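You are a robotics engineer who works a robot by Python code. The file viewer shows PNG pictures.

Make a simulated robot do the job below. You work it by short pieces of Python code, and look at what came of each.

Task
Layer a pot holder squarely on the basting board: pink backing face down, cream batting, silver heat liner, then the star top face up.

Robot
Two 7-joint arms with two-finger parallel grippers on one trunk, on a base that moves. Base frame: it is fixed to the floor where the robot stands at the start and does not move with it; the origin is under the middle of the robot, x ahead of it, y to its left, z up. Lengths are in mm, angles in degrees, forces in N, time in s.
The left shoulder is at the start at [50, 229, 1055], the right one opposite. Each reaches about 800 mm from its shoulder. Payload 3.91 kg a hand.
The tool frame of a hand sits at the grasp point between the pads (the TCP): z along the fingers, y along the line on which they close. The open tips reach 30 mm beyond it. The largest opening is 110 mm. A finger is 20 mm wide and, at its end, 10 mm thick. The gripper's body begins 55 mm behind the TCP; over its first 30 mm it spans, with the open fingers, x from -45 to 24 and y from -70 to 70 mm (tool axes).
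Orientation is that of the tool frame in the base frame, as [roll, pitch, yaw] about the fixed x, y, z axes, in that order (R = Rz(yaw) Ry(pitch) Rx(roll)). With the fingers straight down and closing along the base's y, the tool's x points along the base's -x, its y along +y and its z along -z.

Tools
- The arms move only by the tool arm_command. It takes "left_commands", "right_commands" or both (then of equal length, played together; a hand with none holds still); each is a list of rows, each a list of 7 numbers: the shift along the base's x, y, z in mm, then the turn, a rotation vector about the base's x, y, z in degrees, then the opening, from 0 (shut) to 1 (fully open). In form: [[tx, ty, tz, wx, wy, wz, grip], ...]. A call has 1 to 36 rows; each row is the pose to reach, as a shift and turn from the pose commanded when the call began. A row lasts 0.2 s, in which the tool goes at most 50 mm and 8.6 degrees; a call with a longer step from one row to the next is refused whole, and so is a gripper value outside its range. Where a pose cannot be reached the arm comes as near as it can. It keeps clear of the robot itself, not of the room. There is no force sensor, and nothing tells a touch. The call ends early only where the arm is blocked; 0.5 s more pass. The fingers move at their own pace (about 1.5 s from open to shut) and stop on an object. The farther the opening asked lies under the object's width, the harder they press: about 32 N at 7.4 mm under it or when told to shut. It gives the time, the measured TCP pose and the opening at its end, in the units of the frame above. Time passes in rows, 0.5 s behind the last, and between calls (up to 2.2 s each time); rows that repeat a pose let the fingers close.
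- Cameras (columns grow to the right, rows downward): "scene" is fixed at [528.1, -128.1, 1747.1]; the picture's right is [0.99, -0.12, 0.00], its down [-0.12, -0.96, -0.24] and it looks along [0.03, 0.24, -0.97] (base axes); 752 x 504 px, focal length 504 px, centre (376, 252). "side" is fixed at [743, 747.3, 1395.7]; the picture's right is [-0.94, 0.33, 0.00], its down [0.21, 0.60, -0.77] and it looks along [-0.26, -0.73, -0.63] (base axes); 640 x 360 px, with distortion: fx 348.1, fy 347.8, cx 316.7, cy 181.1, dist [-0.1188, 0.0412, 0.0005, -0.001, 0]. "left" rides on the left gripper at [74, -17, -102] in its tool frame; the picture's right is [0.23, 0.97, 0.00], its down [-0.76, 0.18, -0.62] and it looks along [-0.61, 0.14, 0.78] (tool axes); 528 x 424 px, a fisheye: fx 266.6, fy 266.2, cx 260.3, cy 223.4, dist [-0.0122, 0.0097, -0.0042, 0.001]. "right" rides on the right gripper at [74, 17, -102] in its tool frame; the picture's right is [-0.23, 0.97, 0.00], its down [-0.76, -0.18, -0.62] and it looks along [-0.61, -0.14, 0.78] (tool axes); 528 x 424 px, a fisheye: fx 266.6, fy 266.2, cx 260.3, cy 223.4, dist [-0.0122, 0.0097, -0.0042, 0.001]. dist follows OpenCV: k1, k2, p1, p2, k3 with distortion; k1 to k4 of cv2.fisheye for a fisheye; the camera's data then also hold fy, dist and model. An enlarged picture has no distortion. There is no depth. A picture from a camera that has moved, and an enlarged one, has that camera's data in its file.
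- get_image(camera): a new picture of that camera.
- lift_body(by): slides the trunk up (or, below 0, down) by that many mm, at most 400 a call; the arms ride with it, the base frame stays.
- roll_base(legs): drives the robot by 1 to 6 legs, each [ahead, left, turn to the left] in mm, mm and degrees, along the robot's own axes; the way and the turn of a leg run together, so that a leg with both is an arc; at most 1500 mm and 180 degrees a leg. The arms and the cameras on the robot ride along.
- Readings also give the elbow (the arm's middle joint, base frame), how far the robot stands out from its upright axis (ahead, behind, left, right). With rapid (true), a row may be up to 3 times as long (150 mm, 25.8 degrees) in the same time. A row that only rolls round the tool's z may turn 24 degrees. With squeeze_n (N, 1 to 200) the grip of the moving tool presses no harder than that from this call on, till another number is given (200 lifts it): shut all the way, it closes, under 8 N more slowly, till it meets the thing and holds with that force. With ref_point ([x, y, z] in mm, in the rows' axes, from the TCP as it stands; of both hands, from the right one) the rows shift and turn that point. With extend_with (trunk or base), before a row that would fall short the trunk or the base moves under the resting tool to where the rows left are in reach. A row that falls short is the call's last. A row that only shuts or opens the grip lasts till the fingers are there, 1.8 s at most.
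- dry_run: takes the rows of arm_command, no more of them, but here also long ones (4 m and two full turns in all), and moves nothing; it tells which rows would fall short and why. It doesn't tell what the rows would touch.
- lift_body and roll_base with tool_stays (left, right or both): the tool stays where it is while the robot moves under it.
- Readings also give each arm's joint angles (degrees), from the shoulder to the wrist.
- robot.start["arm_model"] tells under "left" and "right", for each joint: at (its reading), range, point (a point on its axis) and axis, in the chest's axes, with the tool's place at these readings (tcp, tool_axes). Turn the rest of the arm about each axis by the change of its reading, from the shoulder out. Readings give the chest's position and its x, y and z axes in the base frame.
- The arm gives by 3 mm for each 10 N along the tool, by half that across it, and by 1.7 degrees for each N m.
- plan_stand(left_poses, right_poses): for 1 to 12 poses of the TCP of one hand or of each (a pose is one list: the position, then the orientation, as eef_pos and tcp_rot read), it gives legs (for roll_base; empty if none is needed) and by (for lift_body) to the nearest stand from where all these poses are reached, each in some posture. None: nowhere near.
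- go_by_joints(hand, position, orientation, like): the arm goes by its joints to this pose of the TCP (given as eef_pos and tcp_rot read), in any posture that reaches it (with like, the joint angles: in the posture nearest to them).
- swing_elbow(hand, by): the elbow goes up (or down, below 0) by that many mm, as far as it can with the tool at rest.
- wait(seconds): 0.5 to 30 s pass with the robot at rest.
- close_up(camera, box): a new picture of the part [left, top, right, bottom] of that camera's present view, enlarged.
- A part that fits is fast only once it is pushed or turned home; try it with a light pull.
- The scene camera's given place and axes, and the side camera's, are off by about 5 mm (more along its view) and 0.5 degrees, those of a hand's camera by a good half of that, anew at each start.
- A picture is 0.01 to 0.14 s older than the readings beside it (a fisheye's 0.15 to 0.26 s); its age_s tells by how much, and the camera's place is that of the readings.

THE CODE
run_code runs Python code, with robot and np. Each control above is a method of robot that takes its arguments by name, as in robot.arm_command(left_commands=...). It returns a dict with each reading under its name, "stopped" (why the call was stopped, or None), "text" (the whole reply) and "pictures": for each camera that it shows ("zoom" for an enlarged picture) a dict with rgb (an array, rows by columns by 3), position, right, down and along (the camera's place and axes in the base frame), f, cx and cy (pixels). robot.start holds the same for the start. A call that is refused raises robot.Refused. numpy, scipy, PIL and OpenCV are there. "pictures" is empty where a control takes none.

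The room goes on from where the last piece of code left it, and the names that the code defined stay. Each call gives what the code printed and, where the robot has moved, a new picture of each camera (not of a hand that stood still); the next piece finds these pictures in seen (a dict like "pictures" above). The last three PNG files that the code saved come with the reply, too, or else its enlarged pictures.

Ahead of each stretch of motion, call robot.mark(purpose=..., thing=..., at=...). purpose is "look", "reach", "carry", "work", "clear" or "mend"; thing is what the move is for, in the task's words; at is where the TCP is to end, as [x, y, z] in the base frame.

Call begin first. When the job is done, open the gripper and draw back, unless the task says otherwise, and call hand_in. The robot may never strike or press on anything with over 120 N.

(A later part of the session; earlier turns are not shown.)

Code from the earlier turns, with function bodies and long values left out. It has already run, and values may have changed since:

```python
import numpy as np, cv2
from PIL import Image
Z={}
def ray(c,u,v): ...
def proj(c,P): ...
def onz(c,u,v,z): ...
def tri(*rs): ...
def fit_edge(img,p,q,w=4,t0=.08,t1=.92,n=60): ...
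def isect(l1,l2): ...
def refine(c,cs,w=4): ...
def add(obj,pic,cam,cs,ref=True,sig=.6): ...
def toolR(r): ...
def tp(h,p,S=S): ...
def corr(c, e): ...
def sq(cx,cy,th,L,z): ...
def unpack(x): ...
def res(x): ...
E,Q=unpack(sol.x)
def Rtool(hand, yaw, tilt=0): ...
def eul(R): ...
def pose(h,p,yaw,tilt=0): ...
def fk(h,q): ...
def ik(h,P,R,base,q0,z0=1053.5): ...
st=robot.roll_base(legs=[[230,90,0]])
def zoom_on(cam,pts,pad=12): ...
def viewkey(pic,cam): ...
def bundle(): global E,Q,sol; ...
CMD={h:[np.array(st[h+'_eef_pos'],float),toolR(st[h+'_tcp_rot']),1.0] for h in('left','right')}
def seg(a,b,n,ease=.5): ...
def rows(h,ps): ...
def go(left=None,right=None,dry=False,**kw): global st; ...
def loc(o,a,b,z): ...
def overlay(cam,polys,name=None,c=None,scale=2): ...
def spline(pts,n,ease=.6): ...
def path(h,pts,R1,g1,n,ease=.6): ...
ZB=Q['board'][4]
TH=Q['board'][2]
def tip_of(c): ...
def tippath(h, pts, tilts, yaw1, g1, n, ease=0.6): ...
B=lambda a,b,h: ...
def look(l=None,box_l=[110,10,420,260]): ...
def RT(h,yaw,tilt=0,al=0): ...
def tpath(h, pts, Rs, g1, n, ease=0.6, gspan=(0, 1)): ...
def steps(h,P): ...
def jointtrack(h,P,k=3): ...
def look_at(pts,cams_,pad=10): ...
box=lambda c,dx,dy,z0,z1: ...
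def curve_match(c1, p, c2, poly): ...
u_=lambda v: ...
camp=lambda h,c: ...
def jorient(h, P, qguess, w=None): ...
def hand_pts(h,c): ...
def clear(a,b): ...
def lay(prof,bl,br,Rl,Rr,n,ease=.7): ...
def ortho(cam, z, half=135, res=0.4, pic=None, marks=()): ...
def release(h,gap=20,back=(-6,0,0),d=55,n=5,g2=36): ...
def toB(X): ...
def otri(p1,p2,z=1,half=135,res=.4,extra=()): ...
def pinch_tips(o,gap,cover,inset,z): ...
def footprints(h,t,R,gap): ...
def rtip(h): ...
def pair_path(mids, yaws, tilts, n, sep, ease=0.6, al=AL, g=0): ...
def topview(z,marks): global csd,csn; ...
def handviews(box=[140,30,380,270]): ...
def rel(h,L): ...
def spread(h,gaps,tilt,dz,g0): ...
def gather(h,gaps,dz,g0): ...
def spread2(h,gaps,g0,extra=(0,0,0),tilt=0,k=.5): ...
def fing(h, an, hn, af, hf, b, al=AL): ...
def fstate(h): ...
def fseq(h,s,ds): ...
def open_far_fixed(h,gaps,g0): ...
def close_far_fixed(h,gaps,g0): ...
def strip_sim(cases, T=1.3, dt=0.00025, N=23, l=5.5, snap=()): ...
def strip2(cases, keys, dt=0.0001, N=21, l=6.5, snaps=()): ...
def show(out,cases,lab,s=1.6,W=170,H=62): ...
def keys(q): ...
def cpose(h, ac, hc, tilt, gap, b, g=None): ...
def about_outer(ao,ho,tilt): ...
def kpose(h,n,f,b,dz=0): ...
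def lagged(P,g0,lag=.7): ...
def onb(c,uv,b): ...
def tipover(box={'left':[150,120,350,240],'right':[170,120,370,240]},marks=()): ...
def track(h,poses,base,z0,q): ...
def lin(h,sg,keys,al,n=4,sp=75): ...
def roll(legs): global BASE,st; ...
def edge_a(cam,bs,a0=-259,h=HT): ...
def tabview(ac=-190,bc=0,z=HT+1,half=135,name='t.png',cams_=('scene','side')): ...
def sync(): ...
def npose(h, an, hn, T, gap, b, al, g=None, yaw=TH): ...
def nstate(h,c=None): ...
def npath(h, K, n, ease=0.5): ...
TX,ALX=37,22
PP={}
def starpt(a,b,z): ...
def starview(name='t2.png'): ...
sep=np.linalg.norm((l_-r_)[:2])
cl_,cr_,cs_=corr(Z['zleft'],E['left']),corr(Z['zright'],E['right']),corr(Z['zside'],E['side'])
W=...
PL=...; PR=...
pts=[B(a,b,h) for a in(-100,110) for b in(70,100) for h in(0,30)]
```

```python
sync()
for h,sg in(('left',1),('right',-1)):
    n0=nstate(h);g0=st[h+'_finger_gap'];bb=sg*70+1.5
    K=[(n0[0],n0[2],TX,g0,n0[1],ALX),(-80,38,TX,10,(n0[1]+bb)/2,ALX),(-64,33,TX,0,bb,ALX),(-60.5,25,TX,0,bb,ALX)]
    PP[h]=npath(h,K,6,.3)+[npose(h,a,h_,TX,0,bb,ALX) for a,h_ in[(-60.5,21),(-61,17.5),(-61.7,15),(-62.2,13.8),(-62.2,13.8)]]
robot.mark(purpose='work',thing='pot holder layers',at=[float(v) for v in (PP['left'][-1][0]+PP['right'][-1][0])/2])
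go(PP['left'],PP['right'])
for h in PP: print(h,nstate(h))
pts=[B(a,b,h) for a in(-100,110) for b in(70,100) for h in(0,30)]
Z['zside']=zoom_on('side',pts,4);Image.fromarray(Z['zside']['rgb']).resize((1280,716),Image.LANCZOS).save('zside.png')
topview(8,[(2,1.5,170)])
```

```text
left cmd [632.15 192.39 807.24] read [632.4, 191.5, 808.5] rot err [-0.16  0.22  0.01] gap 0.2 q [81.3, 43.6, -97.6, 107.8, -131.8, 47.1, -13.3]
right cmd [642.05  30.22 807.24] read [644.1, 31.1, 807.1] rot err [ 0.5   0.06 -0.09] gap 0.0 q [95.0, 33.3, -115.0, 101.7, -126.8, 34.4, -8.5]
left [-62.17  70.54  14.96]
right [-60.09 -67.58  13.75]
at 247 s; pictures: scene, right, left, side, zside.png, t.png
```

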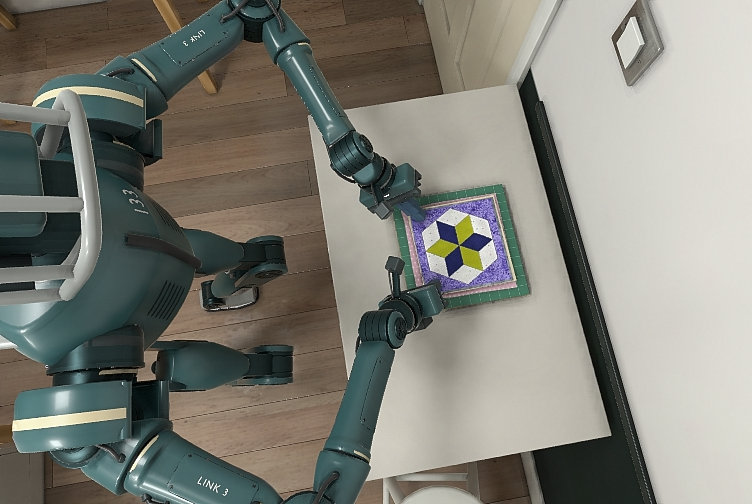

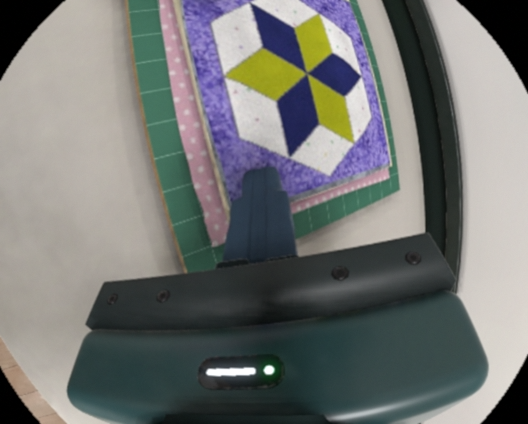

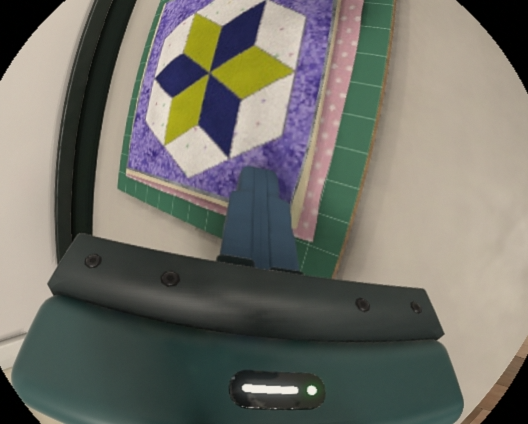

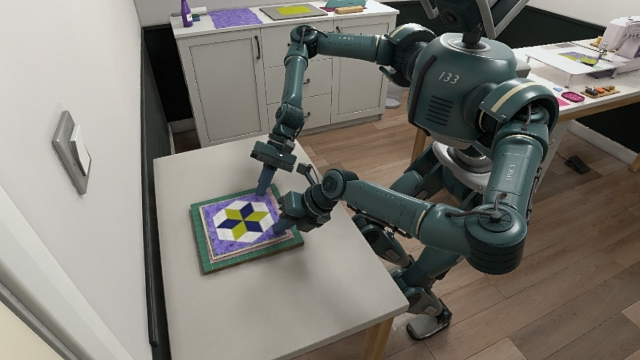

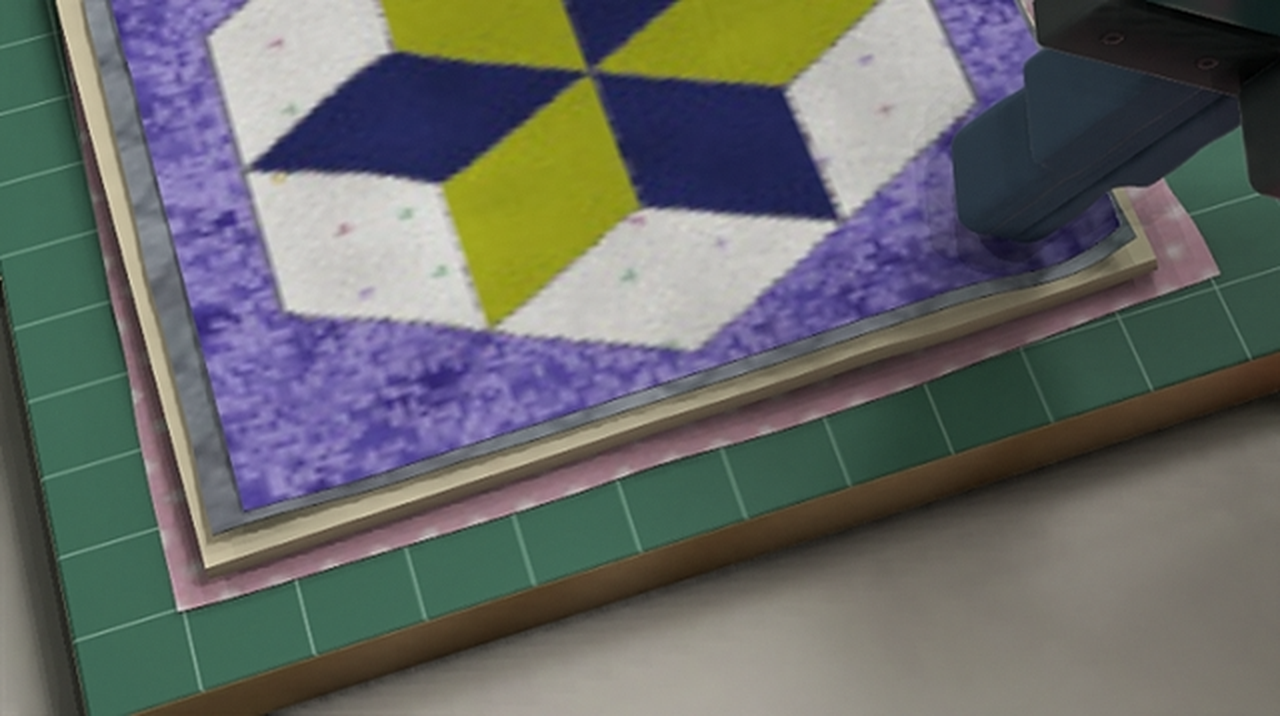

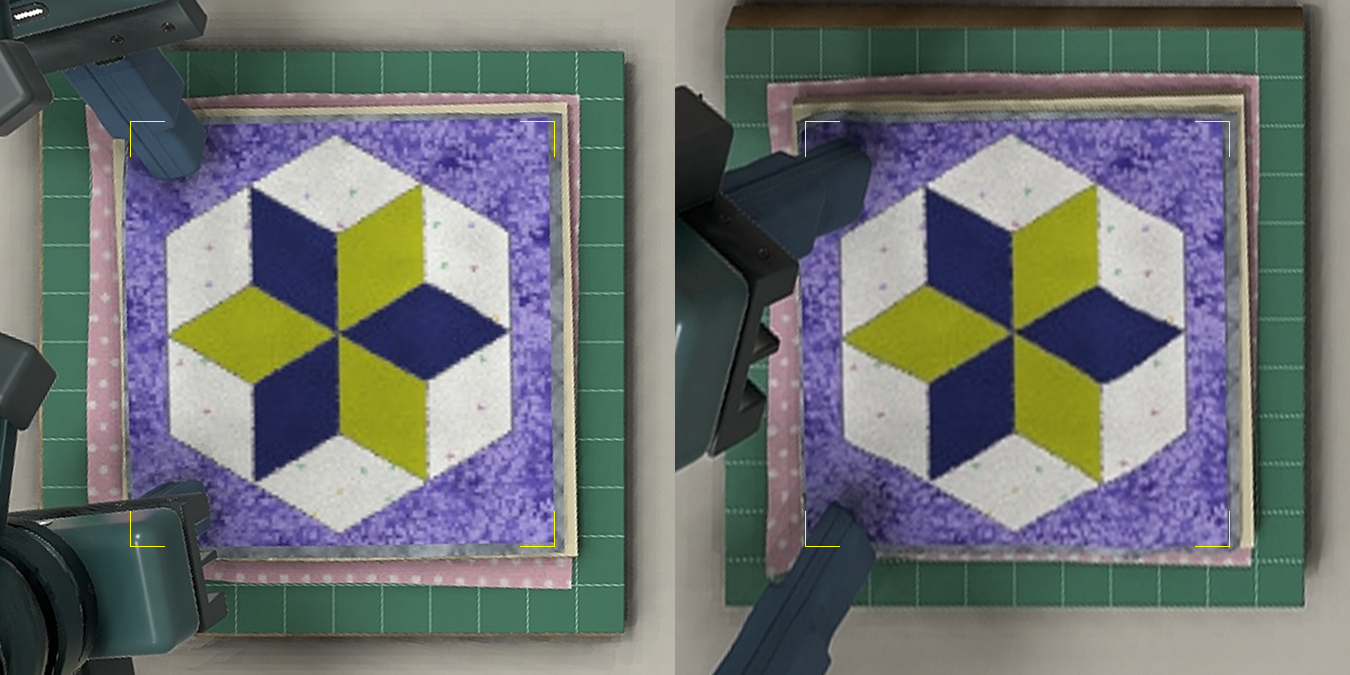

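```python
for h,sg in(('left',1),('right',-1)):
    first=rel(h,[(0,0,3,None),(0,0,9,None),(-1,0,18,None)])
    sv=CMD[h];CMD[h]=first[-1]
    P=tpath(h,[B(-90,sg*85,65),B(-190,sg*140,125)],RT(h,TH,30,ALX),1,11,.6,(.2,1));CMD[h]=sv
    PP[h]=first+P;steps(h,PP[h])
robot.mark(purpose='clear',thing='pot holder layers',at=[float(v) for v in (PP['left'][-1][0]+PP['right'][-1][0])/2])
go(PP['left'],PP['right'])
topview(6,[])
pts=[B(a,b,h) for a in(-120,120) for b in(-120,120) for h in(0,15)]
z=zoom_on('side',pts,4);Image.fromarray(z['rgb']).resize((1280,716),Image.LANCZOS).save('zside.png')
ims=[zoom_on(h,pts,2)['rgb'] for h in('left','right')]
Image.fromarray(np.hstack(ims)).resize((1584,792),Image.LANCZOS).save('t2.png')
```

```text
left max step 20.2 0.8
right max step 20.3 0.8
left cmd [503.24 253.15 920.32] read [503.7, 252.6, 919.9] rot err [ 0.02 -0.09  0.05] gap 109.9 q [95.3, 66.4, -90.2, 136.4, -107.7, 62.1, -17.2]
right cmd [521.68 -48.77 920.32] read [523.0, -49.2, 923.2] rot err [ 0.38  0.01 -0.05] gap 109.8 q [116.1, 58.5, -113.7, 130.6, -101.0, 48.6, -21.5]
at 250 s; pictures: scene, right, left, side, t.png, zside.png, t2.png
```

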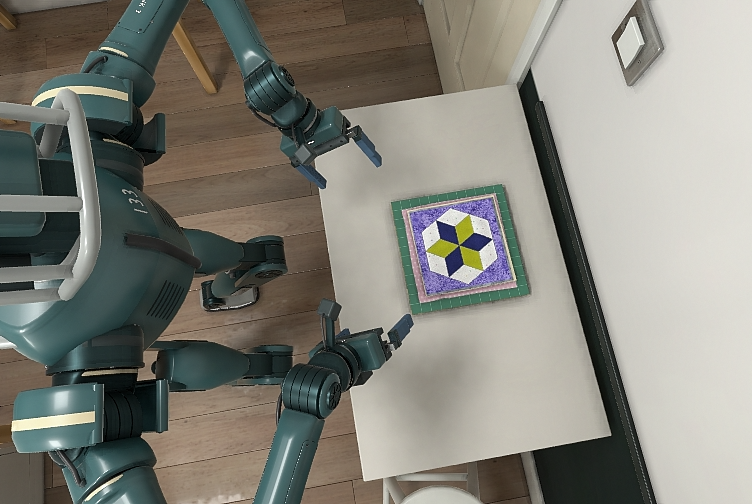

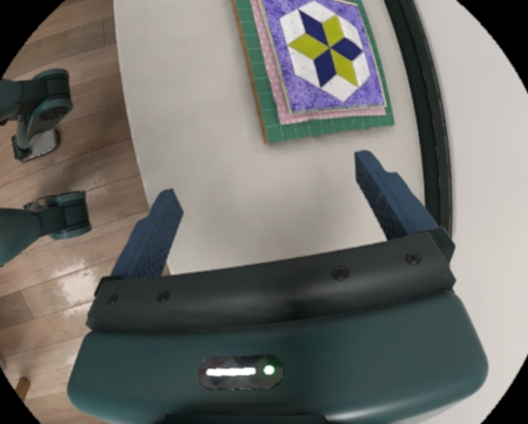

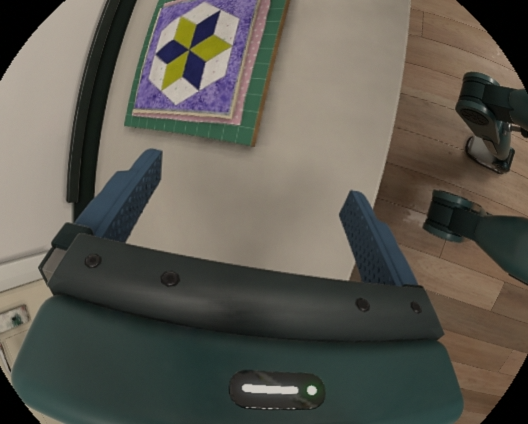

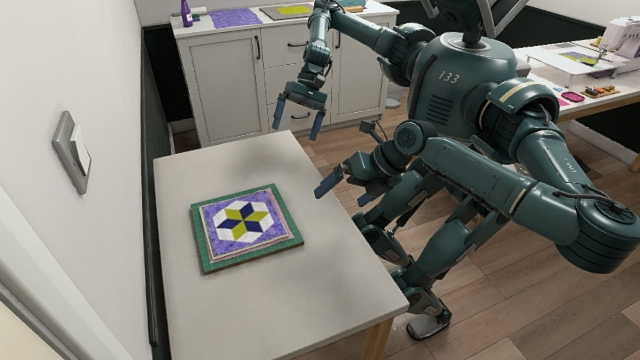

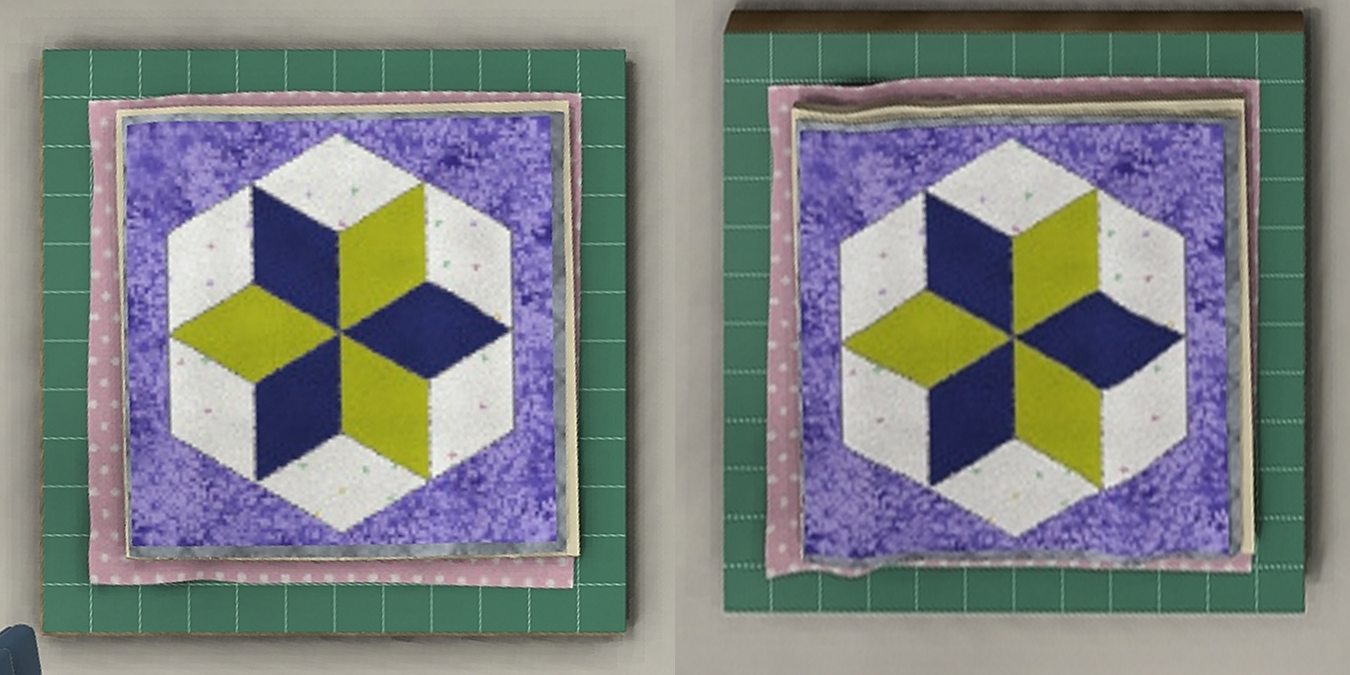

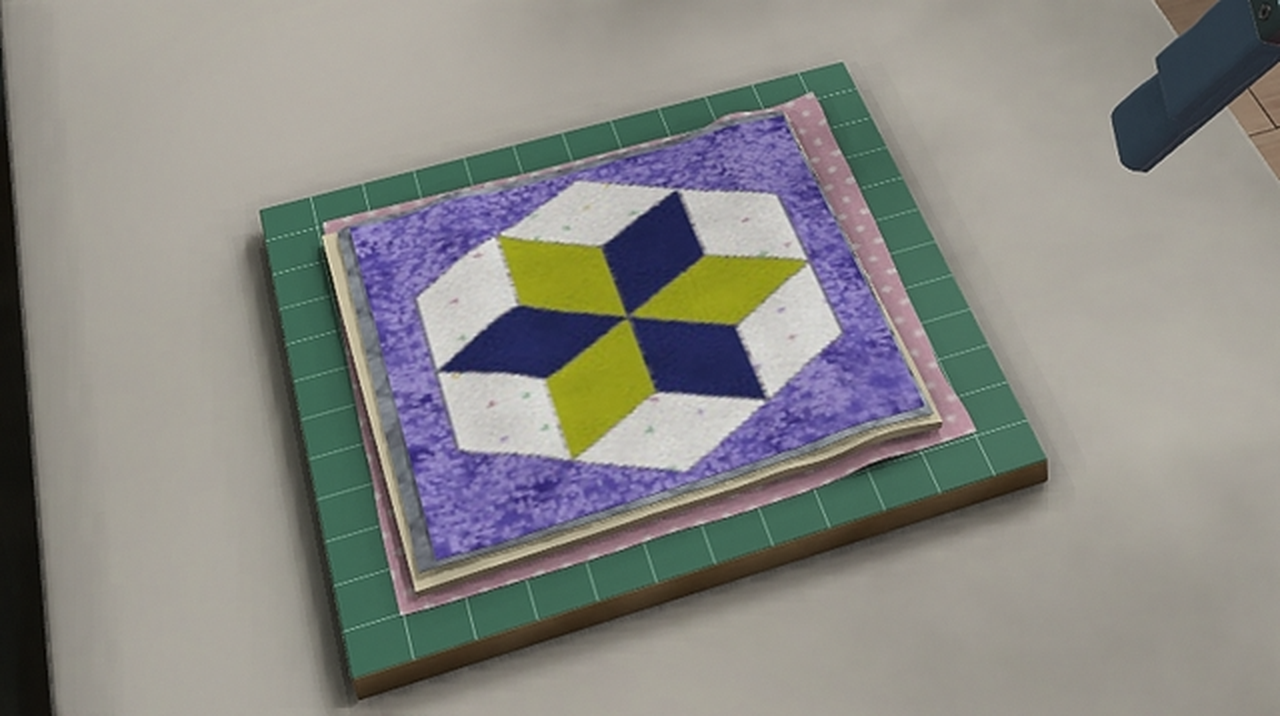

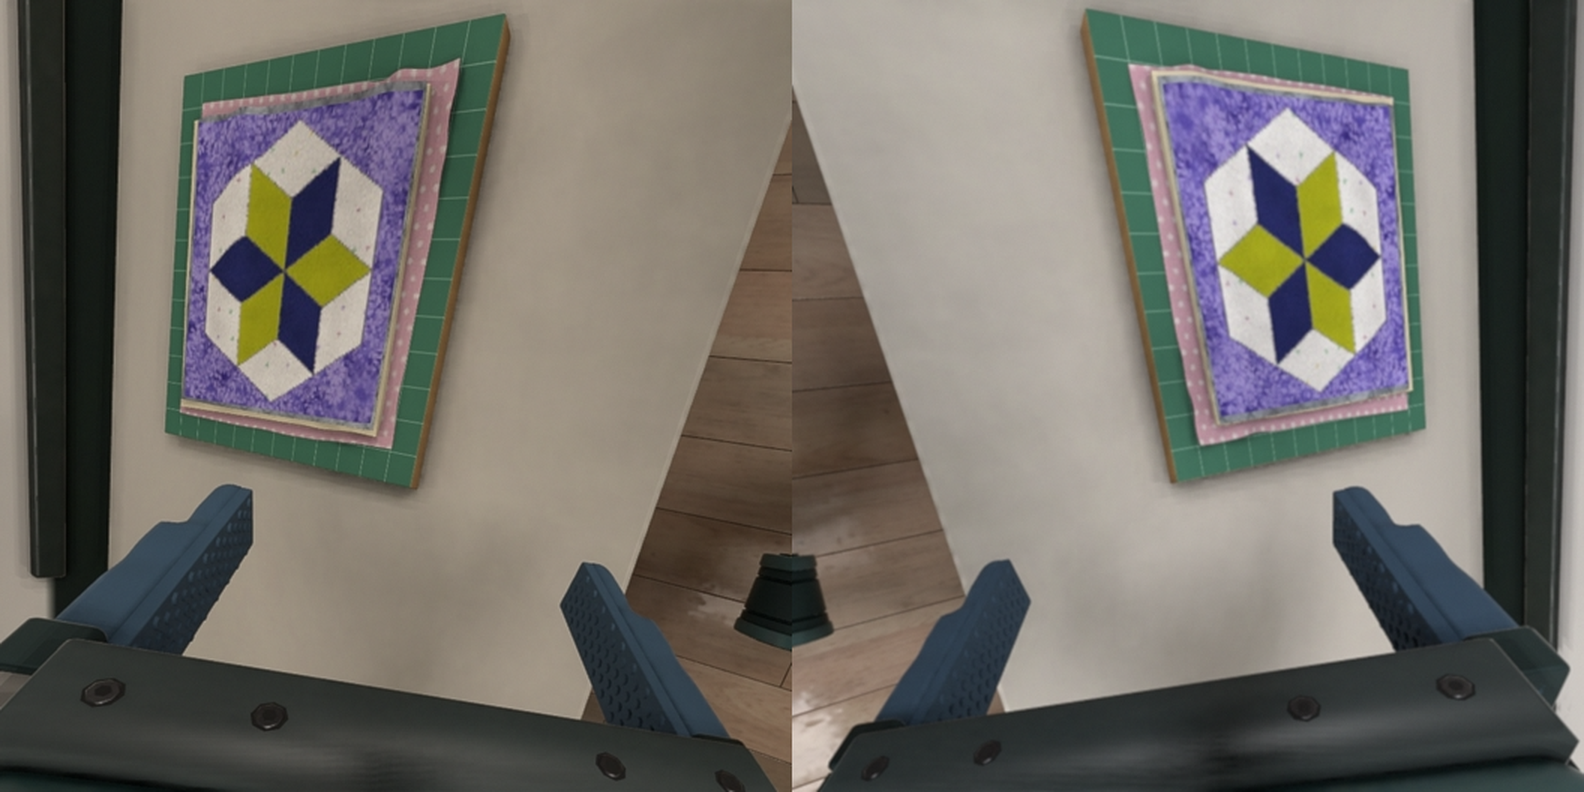

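Request:
hand_in()

```text
Handed in.
```

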